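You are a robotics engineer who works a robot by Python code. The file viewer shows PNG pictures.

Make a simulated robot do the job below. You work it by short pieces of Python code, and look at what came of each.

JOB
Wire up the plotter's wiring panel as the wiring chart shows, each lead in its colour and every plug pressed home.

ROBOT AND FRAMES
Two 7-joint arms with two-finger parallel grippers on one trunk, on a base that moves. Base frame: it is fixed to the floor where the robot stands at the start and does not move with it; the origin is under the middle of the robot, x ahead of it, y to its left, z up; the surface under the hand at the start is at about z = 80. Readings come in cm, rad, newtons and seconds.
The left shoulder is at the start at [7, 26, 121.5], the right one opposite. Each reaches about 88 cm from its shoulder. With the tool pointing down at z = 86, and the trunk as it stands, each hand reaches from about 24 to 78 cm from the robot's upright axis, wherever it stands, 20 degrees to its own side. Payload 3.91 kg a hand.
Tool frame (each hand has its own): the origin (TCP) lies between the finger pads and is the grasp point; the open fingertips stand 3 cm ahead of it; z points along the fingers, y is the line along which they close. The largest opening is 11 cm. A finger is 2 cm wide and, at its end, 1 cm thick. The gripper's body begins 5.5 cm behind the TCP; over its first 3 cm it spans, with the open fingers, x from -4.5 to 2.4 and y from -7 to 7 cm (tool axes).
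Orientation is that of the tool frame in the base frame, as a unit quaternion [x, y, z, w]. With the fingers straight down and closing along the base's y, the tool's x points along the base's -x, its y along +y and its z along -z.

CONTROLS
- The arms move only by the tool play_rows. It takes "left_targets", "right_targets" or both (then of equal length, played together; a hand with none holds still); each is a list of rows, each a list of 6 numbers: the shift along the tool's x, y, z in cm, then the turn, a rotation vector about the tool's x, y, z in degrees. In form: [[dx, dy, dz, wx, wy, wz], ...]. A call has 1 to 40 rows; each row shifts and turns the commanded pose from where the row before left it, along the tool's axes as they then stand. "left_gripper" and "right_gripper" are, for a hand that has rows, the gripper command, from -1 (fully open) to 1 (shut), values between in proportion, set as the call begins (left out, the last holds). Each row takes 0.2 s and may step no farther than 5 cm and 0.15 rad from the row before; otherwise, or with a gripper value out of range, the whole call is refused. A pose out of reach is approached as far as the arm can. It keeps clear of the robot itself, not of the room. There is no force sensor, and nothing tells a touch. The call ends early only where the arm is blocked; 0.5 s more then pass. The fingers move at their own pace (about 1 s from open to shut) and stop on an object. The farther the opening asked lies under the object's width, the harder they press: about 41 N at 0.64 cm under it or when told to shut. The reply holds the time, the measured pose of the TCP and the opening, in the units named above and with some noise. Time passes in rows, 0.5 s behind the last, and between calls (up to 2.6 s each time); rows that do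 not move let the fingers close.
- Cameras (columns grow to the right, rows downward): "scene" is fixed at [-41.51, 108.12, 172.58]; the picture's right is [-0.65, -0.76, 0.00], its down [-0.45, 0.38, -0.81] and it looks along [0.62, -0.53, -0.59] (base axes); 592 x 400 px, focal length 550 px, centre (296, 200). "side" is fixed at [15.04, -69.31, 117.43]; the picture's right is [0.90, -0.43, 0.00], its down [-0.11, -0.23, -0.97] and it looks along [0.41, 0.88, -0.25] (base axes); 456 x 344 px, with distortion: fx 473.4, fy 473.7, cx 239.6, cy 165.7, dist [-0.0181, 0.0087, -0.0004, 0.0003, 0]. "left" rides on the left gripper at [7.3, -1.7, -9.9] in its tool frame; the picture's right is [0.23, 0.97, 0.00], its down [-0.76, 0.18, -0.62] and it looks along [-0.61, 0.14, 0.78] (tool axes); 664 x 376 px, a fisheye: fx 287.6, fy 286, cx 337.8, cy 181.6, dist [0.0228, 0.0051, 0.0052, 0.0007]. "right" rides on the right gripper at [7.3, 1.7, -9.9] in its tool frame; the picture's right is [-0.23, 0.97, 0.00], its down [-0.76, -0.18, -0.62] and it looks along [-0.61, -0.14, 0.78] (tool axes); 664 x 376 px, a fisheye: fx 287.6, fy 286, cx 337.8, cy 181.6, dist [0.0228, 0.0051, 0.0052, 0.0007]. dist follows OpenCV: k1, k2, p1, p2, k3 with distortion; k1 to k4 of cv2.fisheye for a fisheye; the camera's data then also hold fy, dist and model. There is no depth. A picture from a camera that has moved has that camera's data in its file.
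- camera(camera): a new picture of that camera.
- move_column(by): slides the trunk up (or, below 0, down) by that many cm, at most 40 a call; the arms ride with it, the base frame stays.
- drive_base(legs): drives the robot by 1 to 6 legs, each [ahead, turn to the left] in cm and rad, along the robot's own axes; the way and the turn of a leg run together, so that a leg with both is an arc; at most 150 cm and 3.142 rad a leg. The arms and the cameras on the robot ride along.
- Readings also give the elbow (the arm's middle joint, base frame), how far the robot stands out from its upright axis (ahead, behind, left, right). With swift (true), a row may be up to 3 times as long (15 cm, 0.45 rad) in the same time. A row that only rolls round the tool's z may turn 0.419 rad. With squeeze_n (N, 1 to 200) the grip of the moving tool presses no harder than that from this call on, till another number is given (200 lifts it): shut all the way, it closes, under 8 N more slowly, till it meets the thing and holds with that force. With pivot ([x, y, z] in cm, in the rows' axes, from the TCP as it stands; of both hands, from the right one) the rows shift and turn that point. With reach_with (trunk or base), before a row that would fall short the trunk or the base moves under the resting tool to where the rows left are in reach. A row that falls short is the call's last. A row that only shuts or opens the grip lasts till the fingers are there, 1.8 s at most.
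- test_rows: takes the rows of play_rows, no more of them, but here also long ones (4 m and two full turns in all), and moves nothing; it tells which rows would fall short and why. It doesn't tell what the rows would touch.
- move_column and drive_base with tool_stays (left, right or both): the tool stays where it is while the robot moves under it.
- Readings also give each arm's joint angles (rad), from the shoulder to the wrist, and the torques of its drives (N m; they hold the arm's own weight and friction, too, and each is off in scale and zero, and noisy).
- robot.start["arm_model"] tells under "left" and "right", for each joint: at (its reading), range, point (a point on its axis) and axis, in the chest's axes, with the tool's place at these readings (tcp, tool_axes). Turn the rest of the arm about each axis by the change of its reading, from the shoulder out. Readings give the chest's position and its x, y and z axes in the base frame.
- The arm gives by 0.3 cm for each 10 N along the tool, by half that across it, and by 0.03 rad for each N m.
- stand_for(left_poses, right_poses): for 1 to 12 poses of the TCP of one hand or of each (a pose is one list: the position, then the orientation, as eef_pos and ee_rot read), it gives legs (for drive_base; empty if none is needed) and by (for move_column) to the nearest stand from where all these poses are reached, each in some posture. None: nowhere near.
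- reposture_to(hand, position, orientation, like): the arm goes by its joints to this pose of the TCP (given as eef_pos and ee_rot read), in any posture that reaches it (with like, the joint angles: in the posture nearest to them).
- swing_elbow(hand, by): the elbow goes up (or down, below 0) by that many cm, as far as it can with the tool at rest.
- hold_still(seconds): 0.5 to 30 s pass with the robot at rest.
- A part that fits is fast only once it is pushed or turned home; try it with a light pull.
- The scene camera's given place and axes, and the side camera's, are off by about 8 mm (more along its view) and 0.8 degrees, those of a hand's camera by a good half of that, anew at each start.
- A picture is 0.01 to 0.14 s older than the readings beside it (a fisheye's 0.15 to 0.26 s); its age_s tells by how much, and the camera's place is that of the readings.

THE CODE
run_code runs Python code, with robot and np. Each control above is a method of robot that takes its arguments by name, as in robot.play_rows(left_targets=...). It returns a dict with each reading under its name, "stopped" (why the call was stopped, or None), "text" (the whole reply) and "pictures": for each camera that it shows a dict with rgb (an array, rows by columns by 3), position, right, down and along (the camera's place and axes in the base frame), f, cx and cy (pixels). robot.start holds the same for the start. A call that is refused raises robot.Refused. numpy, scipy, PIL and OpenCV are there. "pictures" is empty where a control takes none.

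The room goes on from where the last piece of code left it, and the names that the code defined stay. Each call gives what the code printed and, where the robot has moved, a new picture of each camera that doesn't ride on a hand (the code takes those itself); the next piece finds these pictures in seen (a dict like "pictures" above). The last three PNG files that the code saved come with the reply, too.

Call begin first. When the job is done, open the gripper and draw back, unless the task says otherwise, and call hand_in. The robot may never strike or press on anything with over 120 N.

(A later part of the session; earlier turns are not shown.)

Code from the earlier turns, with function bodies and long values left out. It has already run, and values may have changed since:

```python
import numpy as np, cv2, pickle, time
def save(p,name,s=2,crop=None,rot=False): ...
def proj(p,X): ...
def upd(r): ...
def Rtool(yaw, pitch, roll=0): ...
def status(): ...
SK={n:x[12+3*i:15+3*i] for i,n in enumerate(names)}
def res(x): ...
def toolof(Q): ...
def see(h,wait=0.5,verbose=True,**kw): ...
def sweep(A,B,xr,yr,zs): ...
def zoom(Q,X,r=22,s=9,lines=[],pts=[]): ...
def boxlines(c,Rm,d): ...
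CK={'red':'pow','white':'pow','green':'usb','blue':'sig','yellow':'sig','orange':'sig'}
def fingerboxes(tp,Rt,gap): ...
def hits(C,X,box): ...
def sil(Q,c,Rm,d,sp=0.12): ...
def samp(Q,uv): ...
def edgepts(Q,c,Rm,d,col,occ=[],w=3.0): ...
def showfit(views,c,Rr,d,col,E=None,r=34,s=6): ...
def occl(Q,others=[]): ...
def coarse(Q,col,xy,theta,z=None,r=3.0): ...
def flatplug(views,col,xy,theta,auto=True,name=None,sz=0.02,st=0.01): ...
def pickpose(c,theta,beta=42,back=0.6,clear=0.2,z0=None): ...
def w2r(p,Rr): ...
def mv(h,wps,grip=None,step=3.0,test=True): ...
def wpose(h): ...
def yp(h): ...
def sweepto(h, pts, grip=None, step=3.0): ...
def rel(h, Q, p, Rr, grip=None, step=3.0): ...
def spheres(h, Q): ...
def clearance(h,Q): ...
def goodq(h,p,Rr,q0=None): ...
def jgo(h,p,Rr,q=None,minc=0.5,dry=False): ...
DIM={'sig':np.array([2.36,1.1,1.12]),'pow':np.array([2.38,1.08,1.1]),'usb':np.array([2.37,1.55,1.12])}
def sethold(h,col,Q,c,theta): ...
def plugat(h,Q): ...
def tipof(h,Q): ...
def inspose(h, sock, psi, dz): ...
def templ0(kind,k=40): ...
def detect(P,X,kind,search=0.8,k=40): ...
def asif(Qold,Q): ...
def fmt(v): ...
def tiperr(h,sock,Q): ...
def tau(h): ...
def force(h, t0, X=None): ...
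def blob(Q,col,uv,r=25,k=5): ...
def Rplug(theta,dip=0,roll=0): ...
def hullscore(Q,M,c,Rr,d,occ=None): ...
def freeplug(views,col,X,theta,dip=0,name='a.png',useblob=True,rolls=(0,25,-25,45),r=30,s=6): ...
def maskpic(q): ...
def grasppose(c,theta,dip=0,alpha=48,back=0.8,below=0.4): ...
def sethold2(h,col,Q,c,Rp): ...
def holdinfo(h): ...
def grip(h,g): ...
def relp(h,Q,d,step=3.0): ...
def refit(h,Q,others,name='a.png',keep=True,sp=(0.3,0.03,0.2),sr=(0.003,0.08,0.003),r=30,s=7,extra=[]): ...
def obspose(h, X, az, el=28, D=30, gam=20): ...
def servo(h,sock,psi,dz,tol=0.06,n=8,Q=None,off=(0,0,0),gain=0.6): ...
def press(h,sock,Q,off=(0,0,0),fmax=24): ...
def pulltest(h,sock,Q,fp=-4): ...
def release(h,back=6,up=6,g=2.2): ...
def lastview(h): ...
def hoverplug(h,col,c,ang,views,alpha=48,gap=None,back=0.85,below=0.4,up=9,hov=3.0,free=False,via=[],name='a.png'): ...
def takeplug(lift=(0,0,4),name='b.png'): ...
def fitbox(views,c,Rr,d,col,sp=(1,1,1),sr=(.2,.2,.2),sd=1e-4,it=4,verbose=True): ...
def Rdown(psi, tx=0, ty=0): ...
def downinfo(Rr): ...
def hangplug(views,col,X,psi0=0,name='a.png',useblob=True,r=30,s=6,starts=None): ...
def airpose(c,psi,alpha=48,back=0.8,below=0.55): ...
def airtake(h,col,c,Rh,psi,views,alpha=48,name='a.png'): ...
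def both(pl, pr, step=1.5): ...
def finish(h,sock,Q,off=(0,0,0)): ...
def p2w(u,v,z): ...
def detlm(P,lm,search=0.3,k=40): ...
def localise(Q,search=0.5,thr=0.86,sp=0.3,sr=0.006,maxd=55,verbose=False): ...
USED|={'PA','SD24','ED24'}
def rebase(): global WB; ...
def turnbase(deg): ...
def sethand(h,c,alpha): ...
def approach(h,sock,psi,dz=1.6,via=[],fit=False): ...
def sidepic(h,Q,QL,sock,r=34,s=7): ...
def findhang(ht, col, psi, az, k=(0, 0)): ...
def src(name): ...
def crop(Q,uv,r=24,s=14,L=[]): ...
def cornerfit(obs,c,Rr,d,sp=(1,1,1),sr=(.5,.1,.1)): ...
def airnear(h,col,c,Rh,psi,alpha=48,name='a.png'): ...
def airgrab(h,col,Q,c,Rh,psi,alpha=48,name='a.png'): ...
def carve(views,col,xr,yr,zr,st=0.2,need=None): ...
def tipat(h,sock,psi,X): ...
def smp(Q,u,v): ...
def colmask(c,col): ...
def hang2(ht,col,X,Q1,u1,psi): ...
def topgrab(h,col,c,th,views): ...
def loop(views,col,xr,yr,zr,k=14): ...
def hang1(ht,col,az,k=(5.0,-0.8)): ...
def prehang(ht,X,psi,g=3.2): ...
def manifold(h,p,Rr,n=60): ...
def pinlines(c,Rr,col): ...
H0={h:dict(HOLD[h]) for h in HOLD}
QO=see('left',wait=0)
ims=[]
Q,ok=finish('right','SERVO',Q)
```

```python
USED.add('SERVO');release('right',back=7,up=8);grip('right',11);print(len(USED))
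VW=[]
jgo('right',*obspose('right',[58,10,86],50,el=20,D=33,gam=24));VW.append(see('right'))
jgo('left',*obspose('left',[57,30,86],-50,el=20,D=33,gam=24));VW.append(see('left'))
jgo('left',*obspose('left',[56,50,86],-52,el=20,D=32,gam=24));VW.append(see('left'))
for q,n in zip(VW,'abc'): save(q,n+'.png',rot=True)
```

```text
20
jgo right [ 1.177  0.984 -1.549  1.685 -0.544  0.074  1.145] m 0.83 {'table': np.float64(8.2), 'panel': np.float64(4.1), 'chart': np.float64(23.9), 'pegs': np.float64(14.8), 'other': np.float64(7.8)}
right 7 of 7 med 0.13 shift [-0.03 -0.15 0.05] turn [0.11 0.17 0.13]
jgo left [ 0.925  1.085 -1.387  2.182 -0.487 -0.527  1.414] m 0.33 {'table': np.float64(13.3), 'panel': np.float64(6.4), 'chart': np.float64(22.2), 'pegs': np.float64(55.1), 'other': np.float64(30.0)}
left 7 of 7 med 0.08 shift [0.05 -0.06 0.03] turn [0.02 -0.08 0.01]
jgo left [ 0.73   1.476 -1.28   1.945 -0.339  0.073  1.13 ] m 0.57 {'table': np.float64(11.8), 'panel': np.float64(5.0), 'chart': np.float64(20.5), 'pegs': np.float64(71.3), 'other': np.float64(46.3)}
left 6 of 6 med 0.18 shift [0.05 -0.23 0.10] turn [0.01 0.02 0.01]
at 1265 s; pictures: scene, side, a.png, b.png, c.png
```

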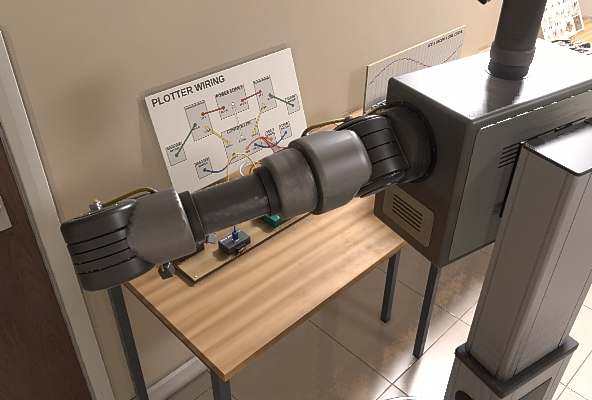

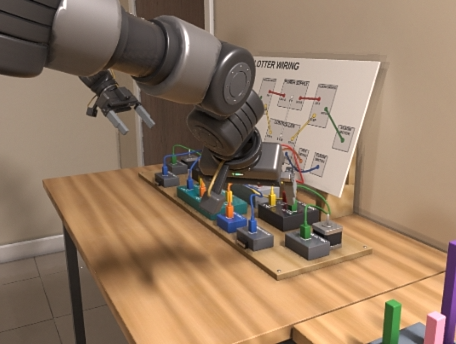

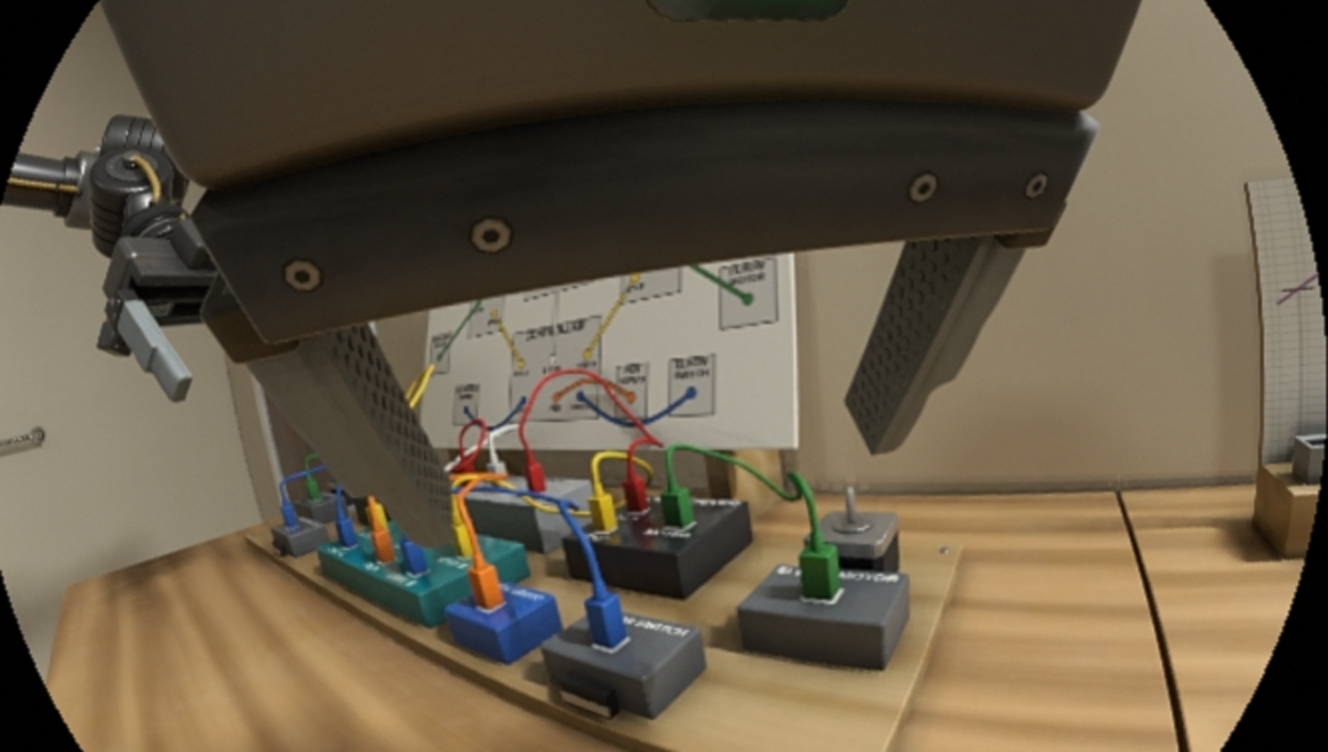

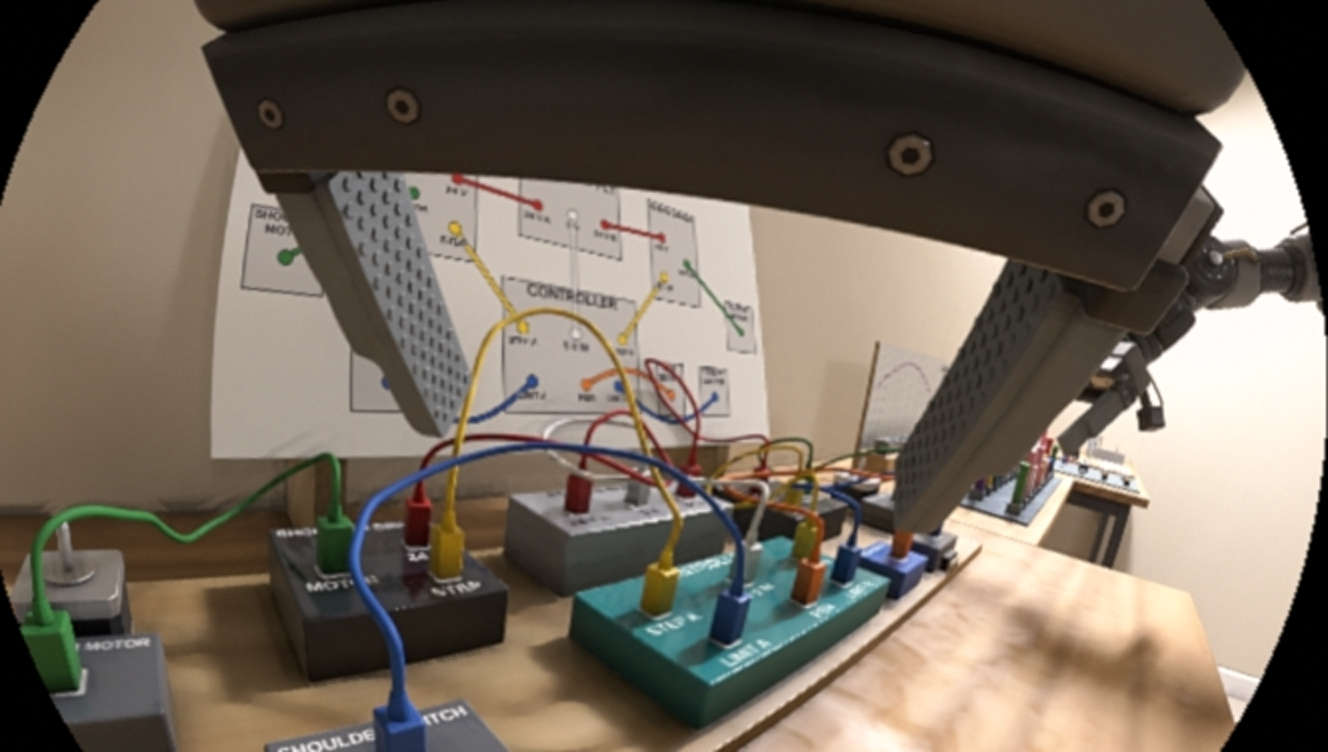

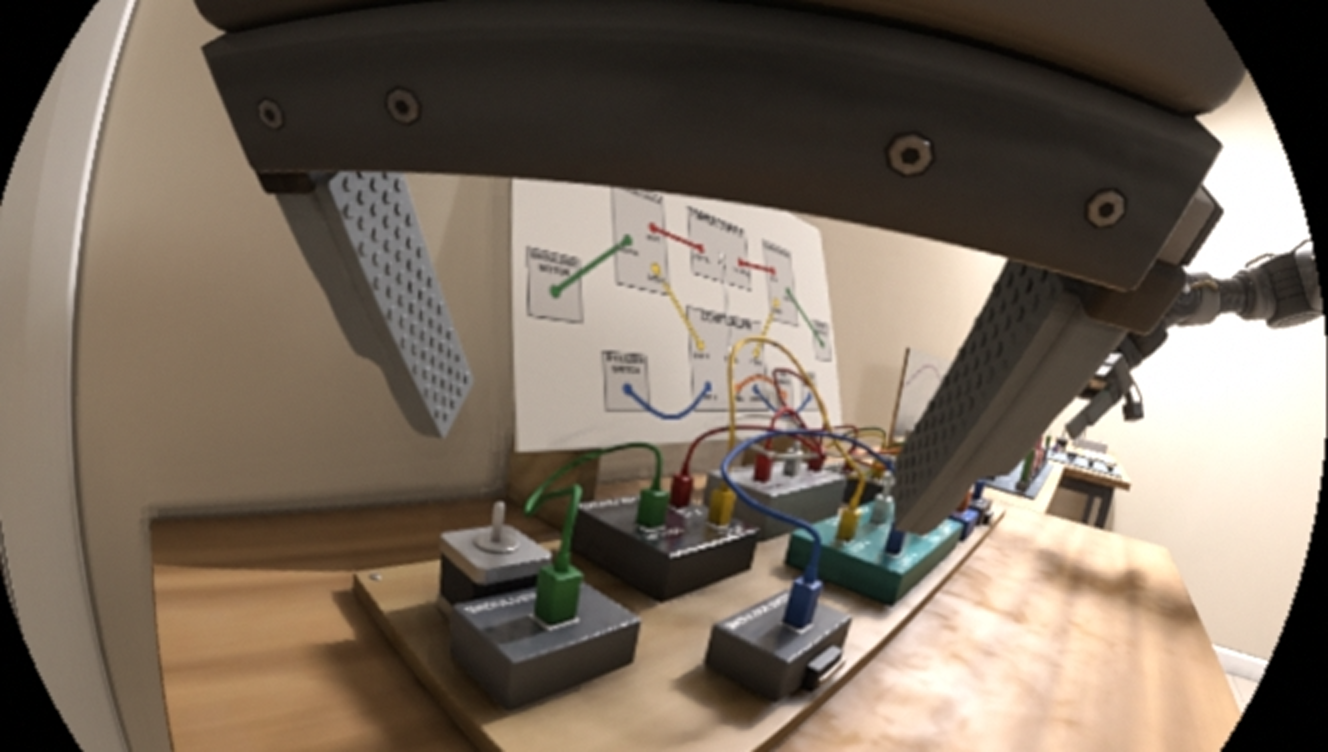

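```python
jgo('left',[40,42,112],Rtool(185,-28));VW.append(see('left'))
jgo('right',[42,10,112],Rtool(180,-28));VW.append(see('right'))
save(VW[-1],'b.png');save(VW[-2],'c.png')
COL=dict(SM='green',SDM='green',SD24='red',PA='red',PB='red',ED24='red',P5='white',IN5='white',SDST='yellow',STA='yellow',EDST='yellow',STB='yellow',EDM='green',EM='green',SS='blue',LA='blue',PEN='orange',SERVO='orange',LB='blue',ES='blue')
pick=dict(SM=2,SDM=1,SD24=2,PA=1,PB=0,ED24=0,P5=2,IN5=2,SDST=1,STA=1,EDST=0,STB=4,EDM=0,EM=0,SS=2,LA=1,PEN=1,SERVO=0,LB=1,ES=0)
T_=[]
for n in COL:
    q=VW[pick[n]];cc=SK[n]+[0,0,1.2];r=int(2.3*q['f']/np.linalg.norm(cc-q['position']))
    im=crop(q,proj(q,cc),r,8,boxlines(cc,Rdown(4).as_matrix(),DIM[CK[COL[n]]]))[0]
    if pick[n]<3: im=im[::-1,::-1]
    im=cv2.resize(np.ascontiguousarray(im),(260,260),interpolation=cv2.INTER_AREA);cv2.putText(im,n,(4,18),0,0.6,(255,0,255),2);T_.append(im)
save(np.vstack([np.hstack(T_[i:i+5]) for i in range(0,20,5)]),'a.png',1)
jgo('left',[32,50,112],Rtool(190,-10));jgo('right',[32,-4,112],Rtool(160,-10));upd(robot.hold_still(seconds=2));status()
```

```text
jgo left [ 2.272  0.159 -2.264  2.5   -1.063 -0.292  0.819] m 0.01 {'table': np.float64(13.0), 'panel': np.float64(6.1), 'chart': np.float64(21.4), 'pegs': np.float64(62.9), 'other': np.float64(35.7)}
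left 11 of 11 med 0.08 shift [-0.10 -0.19 0.13] turn [-0.03 -0.06 0.02]
jgo right [ 2.128  0.271 -2.12   2.229 -1.028 -0.276  0.156] m 0.28 {'table': np.float64(12.6), 'panel': np.float64(6.1), 'chart': np.float64(23.4), 'pegs': np.float64(14.9), 'other': np.float64(15.7)}
right 12 of 12 med 0.07 shift [0.06 -0.07 0.11] turn [-0.07 0.05 0.10]
Traceback (most recent call last):
  File "code169", line 13, in <module>
    jgo('left',[32,50,112],Rtool(190,-10));jgo('right',[32,-4,112],Rtool(160,-10));upd(robot.hold_still(seconds=2));status()
    ~~~^^^^^^^^^^^^^^^^^^^^^^^^^^^^^^^^^^^
Exception: no posture [ 2.414  0.424 -2.413  2.675 -0.848 -0.089  0.691] 0.00 -0.16
at 1272 s; pictures: scene, side, b.png, c.png, a.png
```

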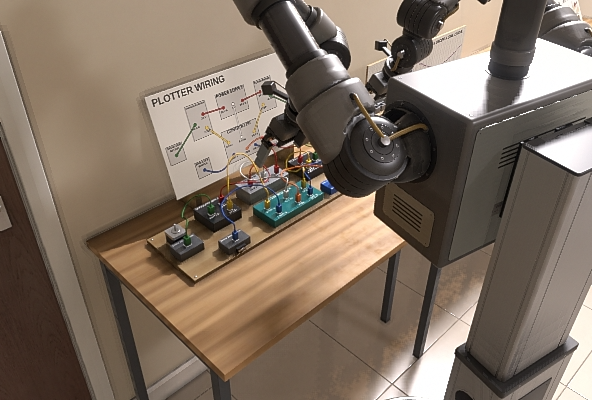

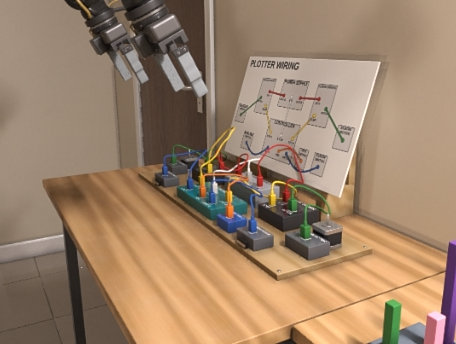

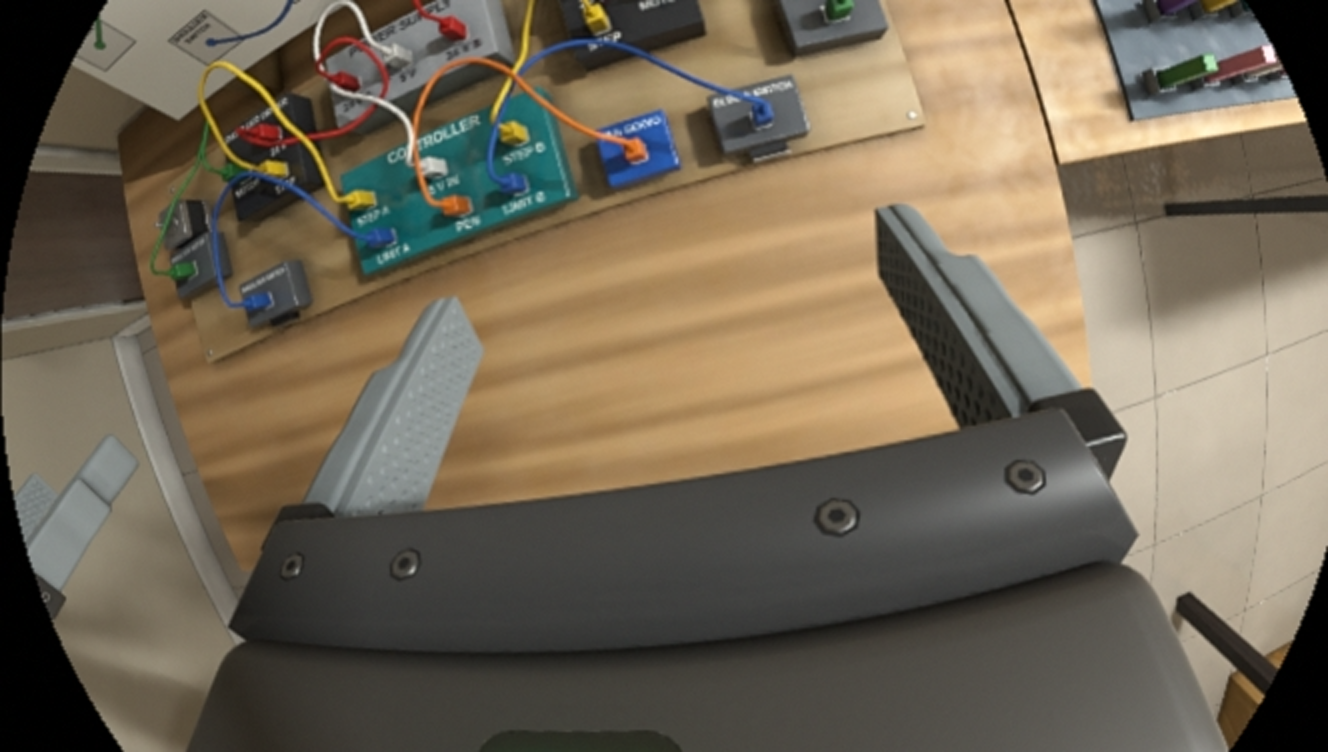

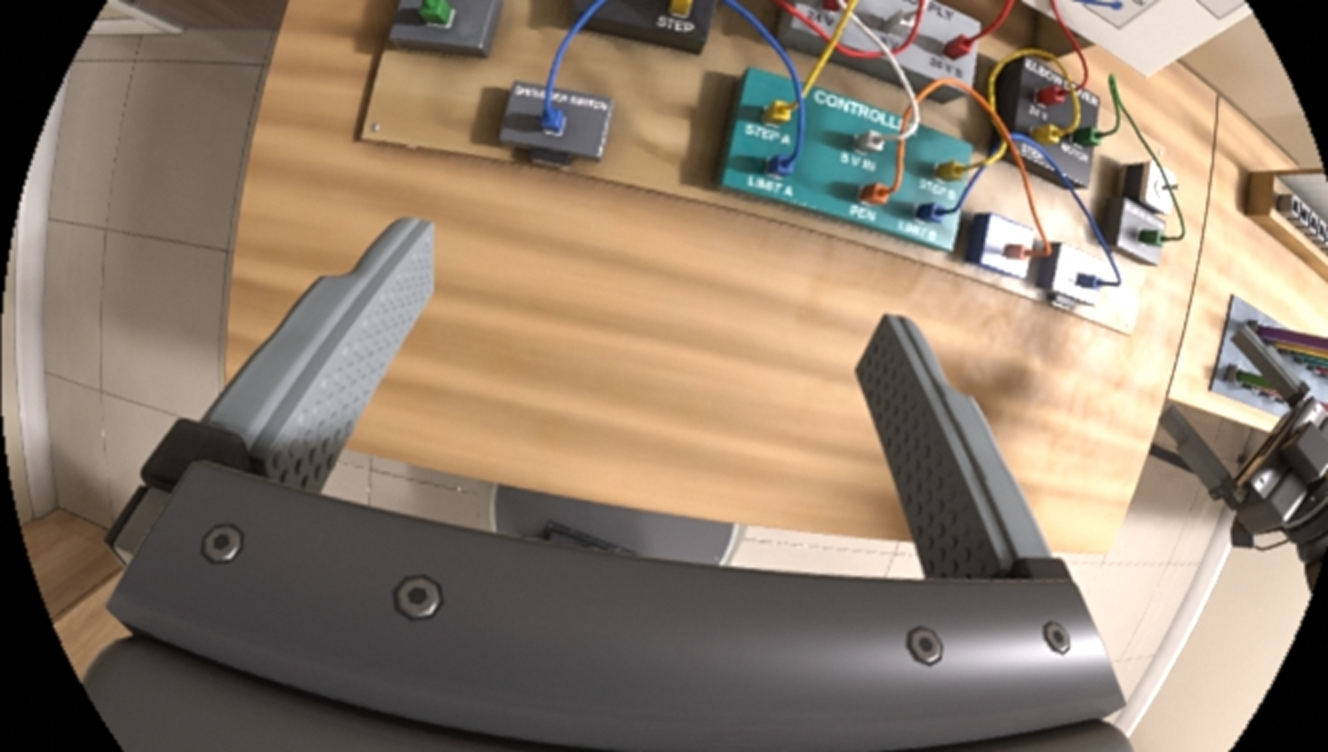

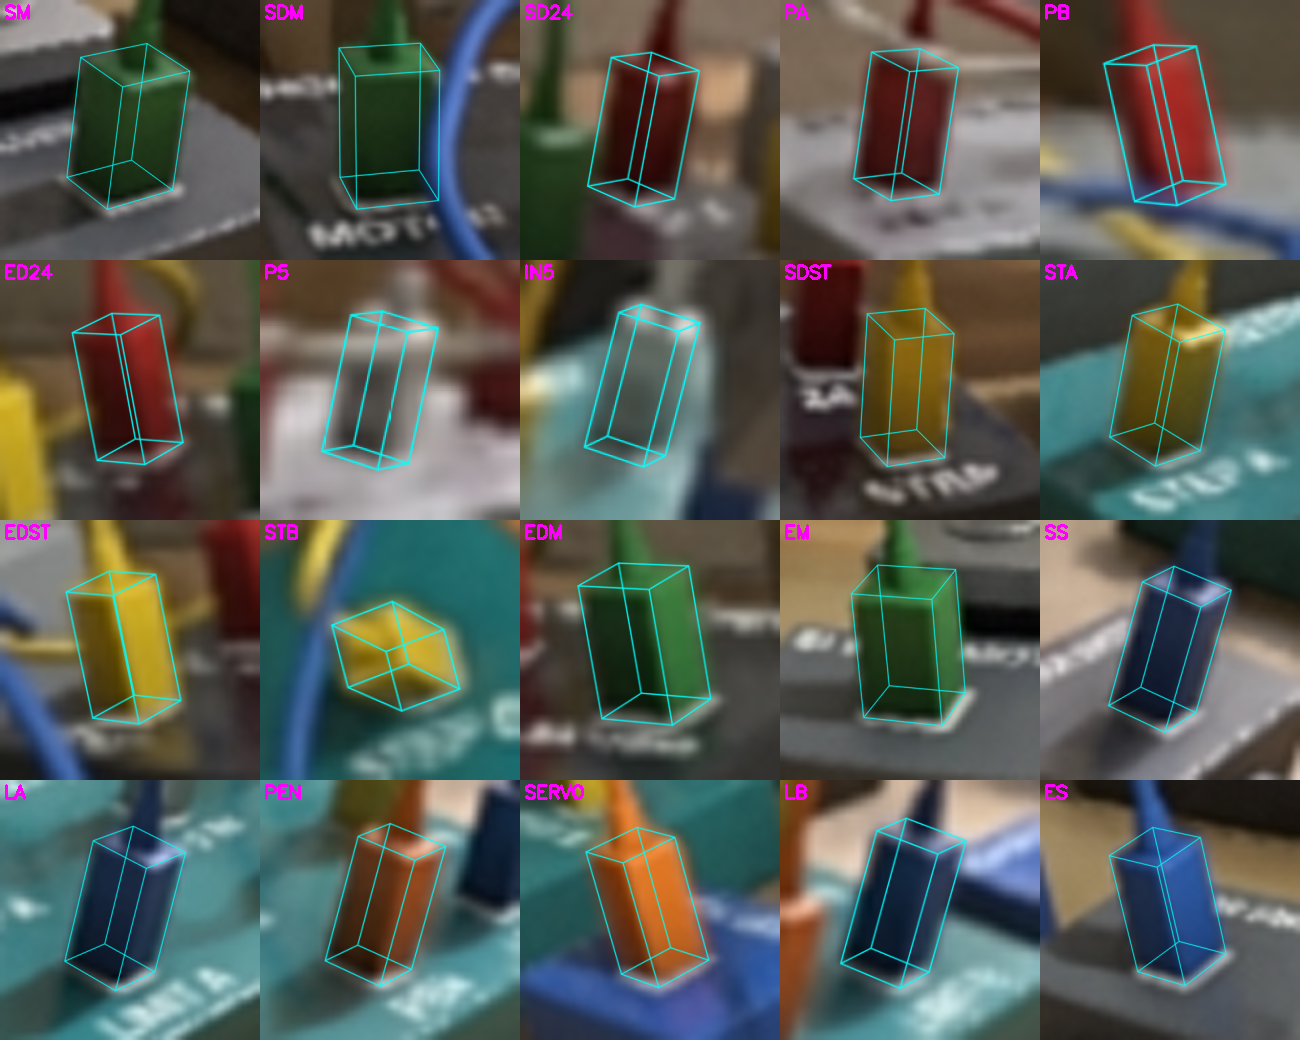

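Request:
hand_in()

```text
Handed in.
```

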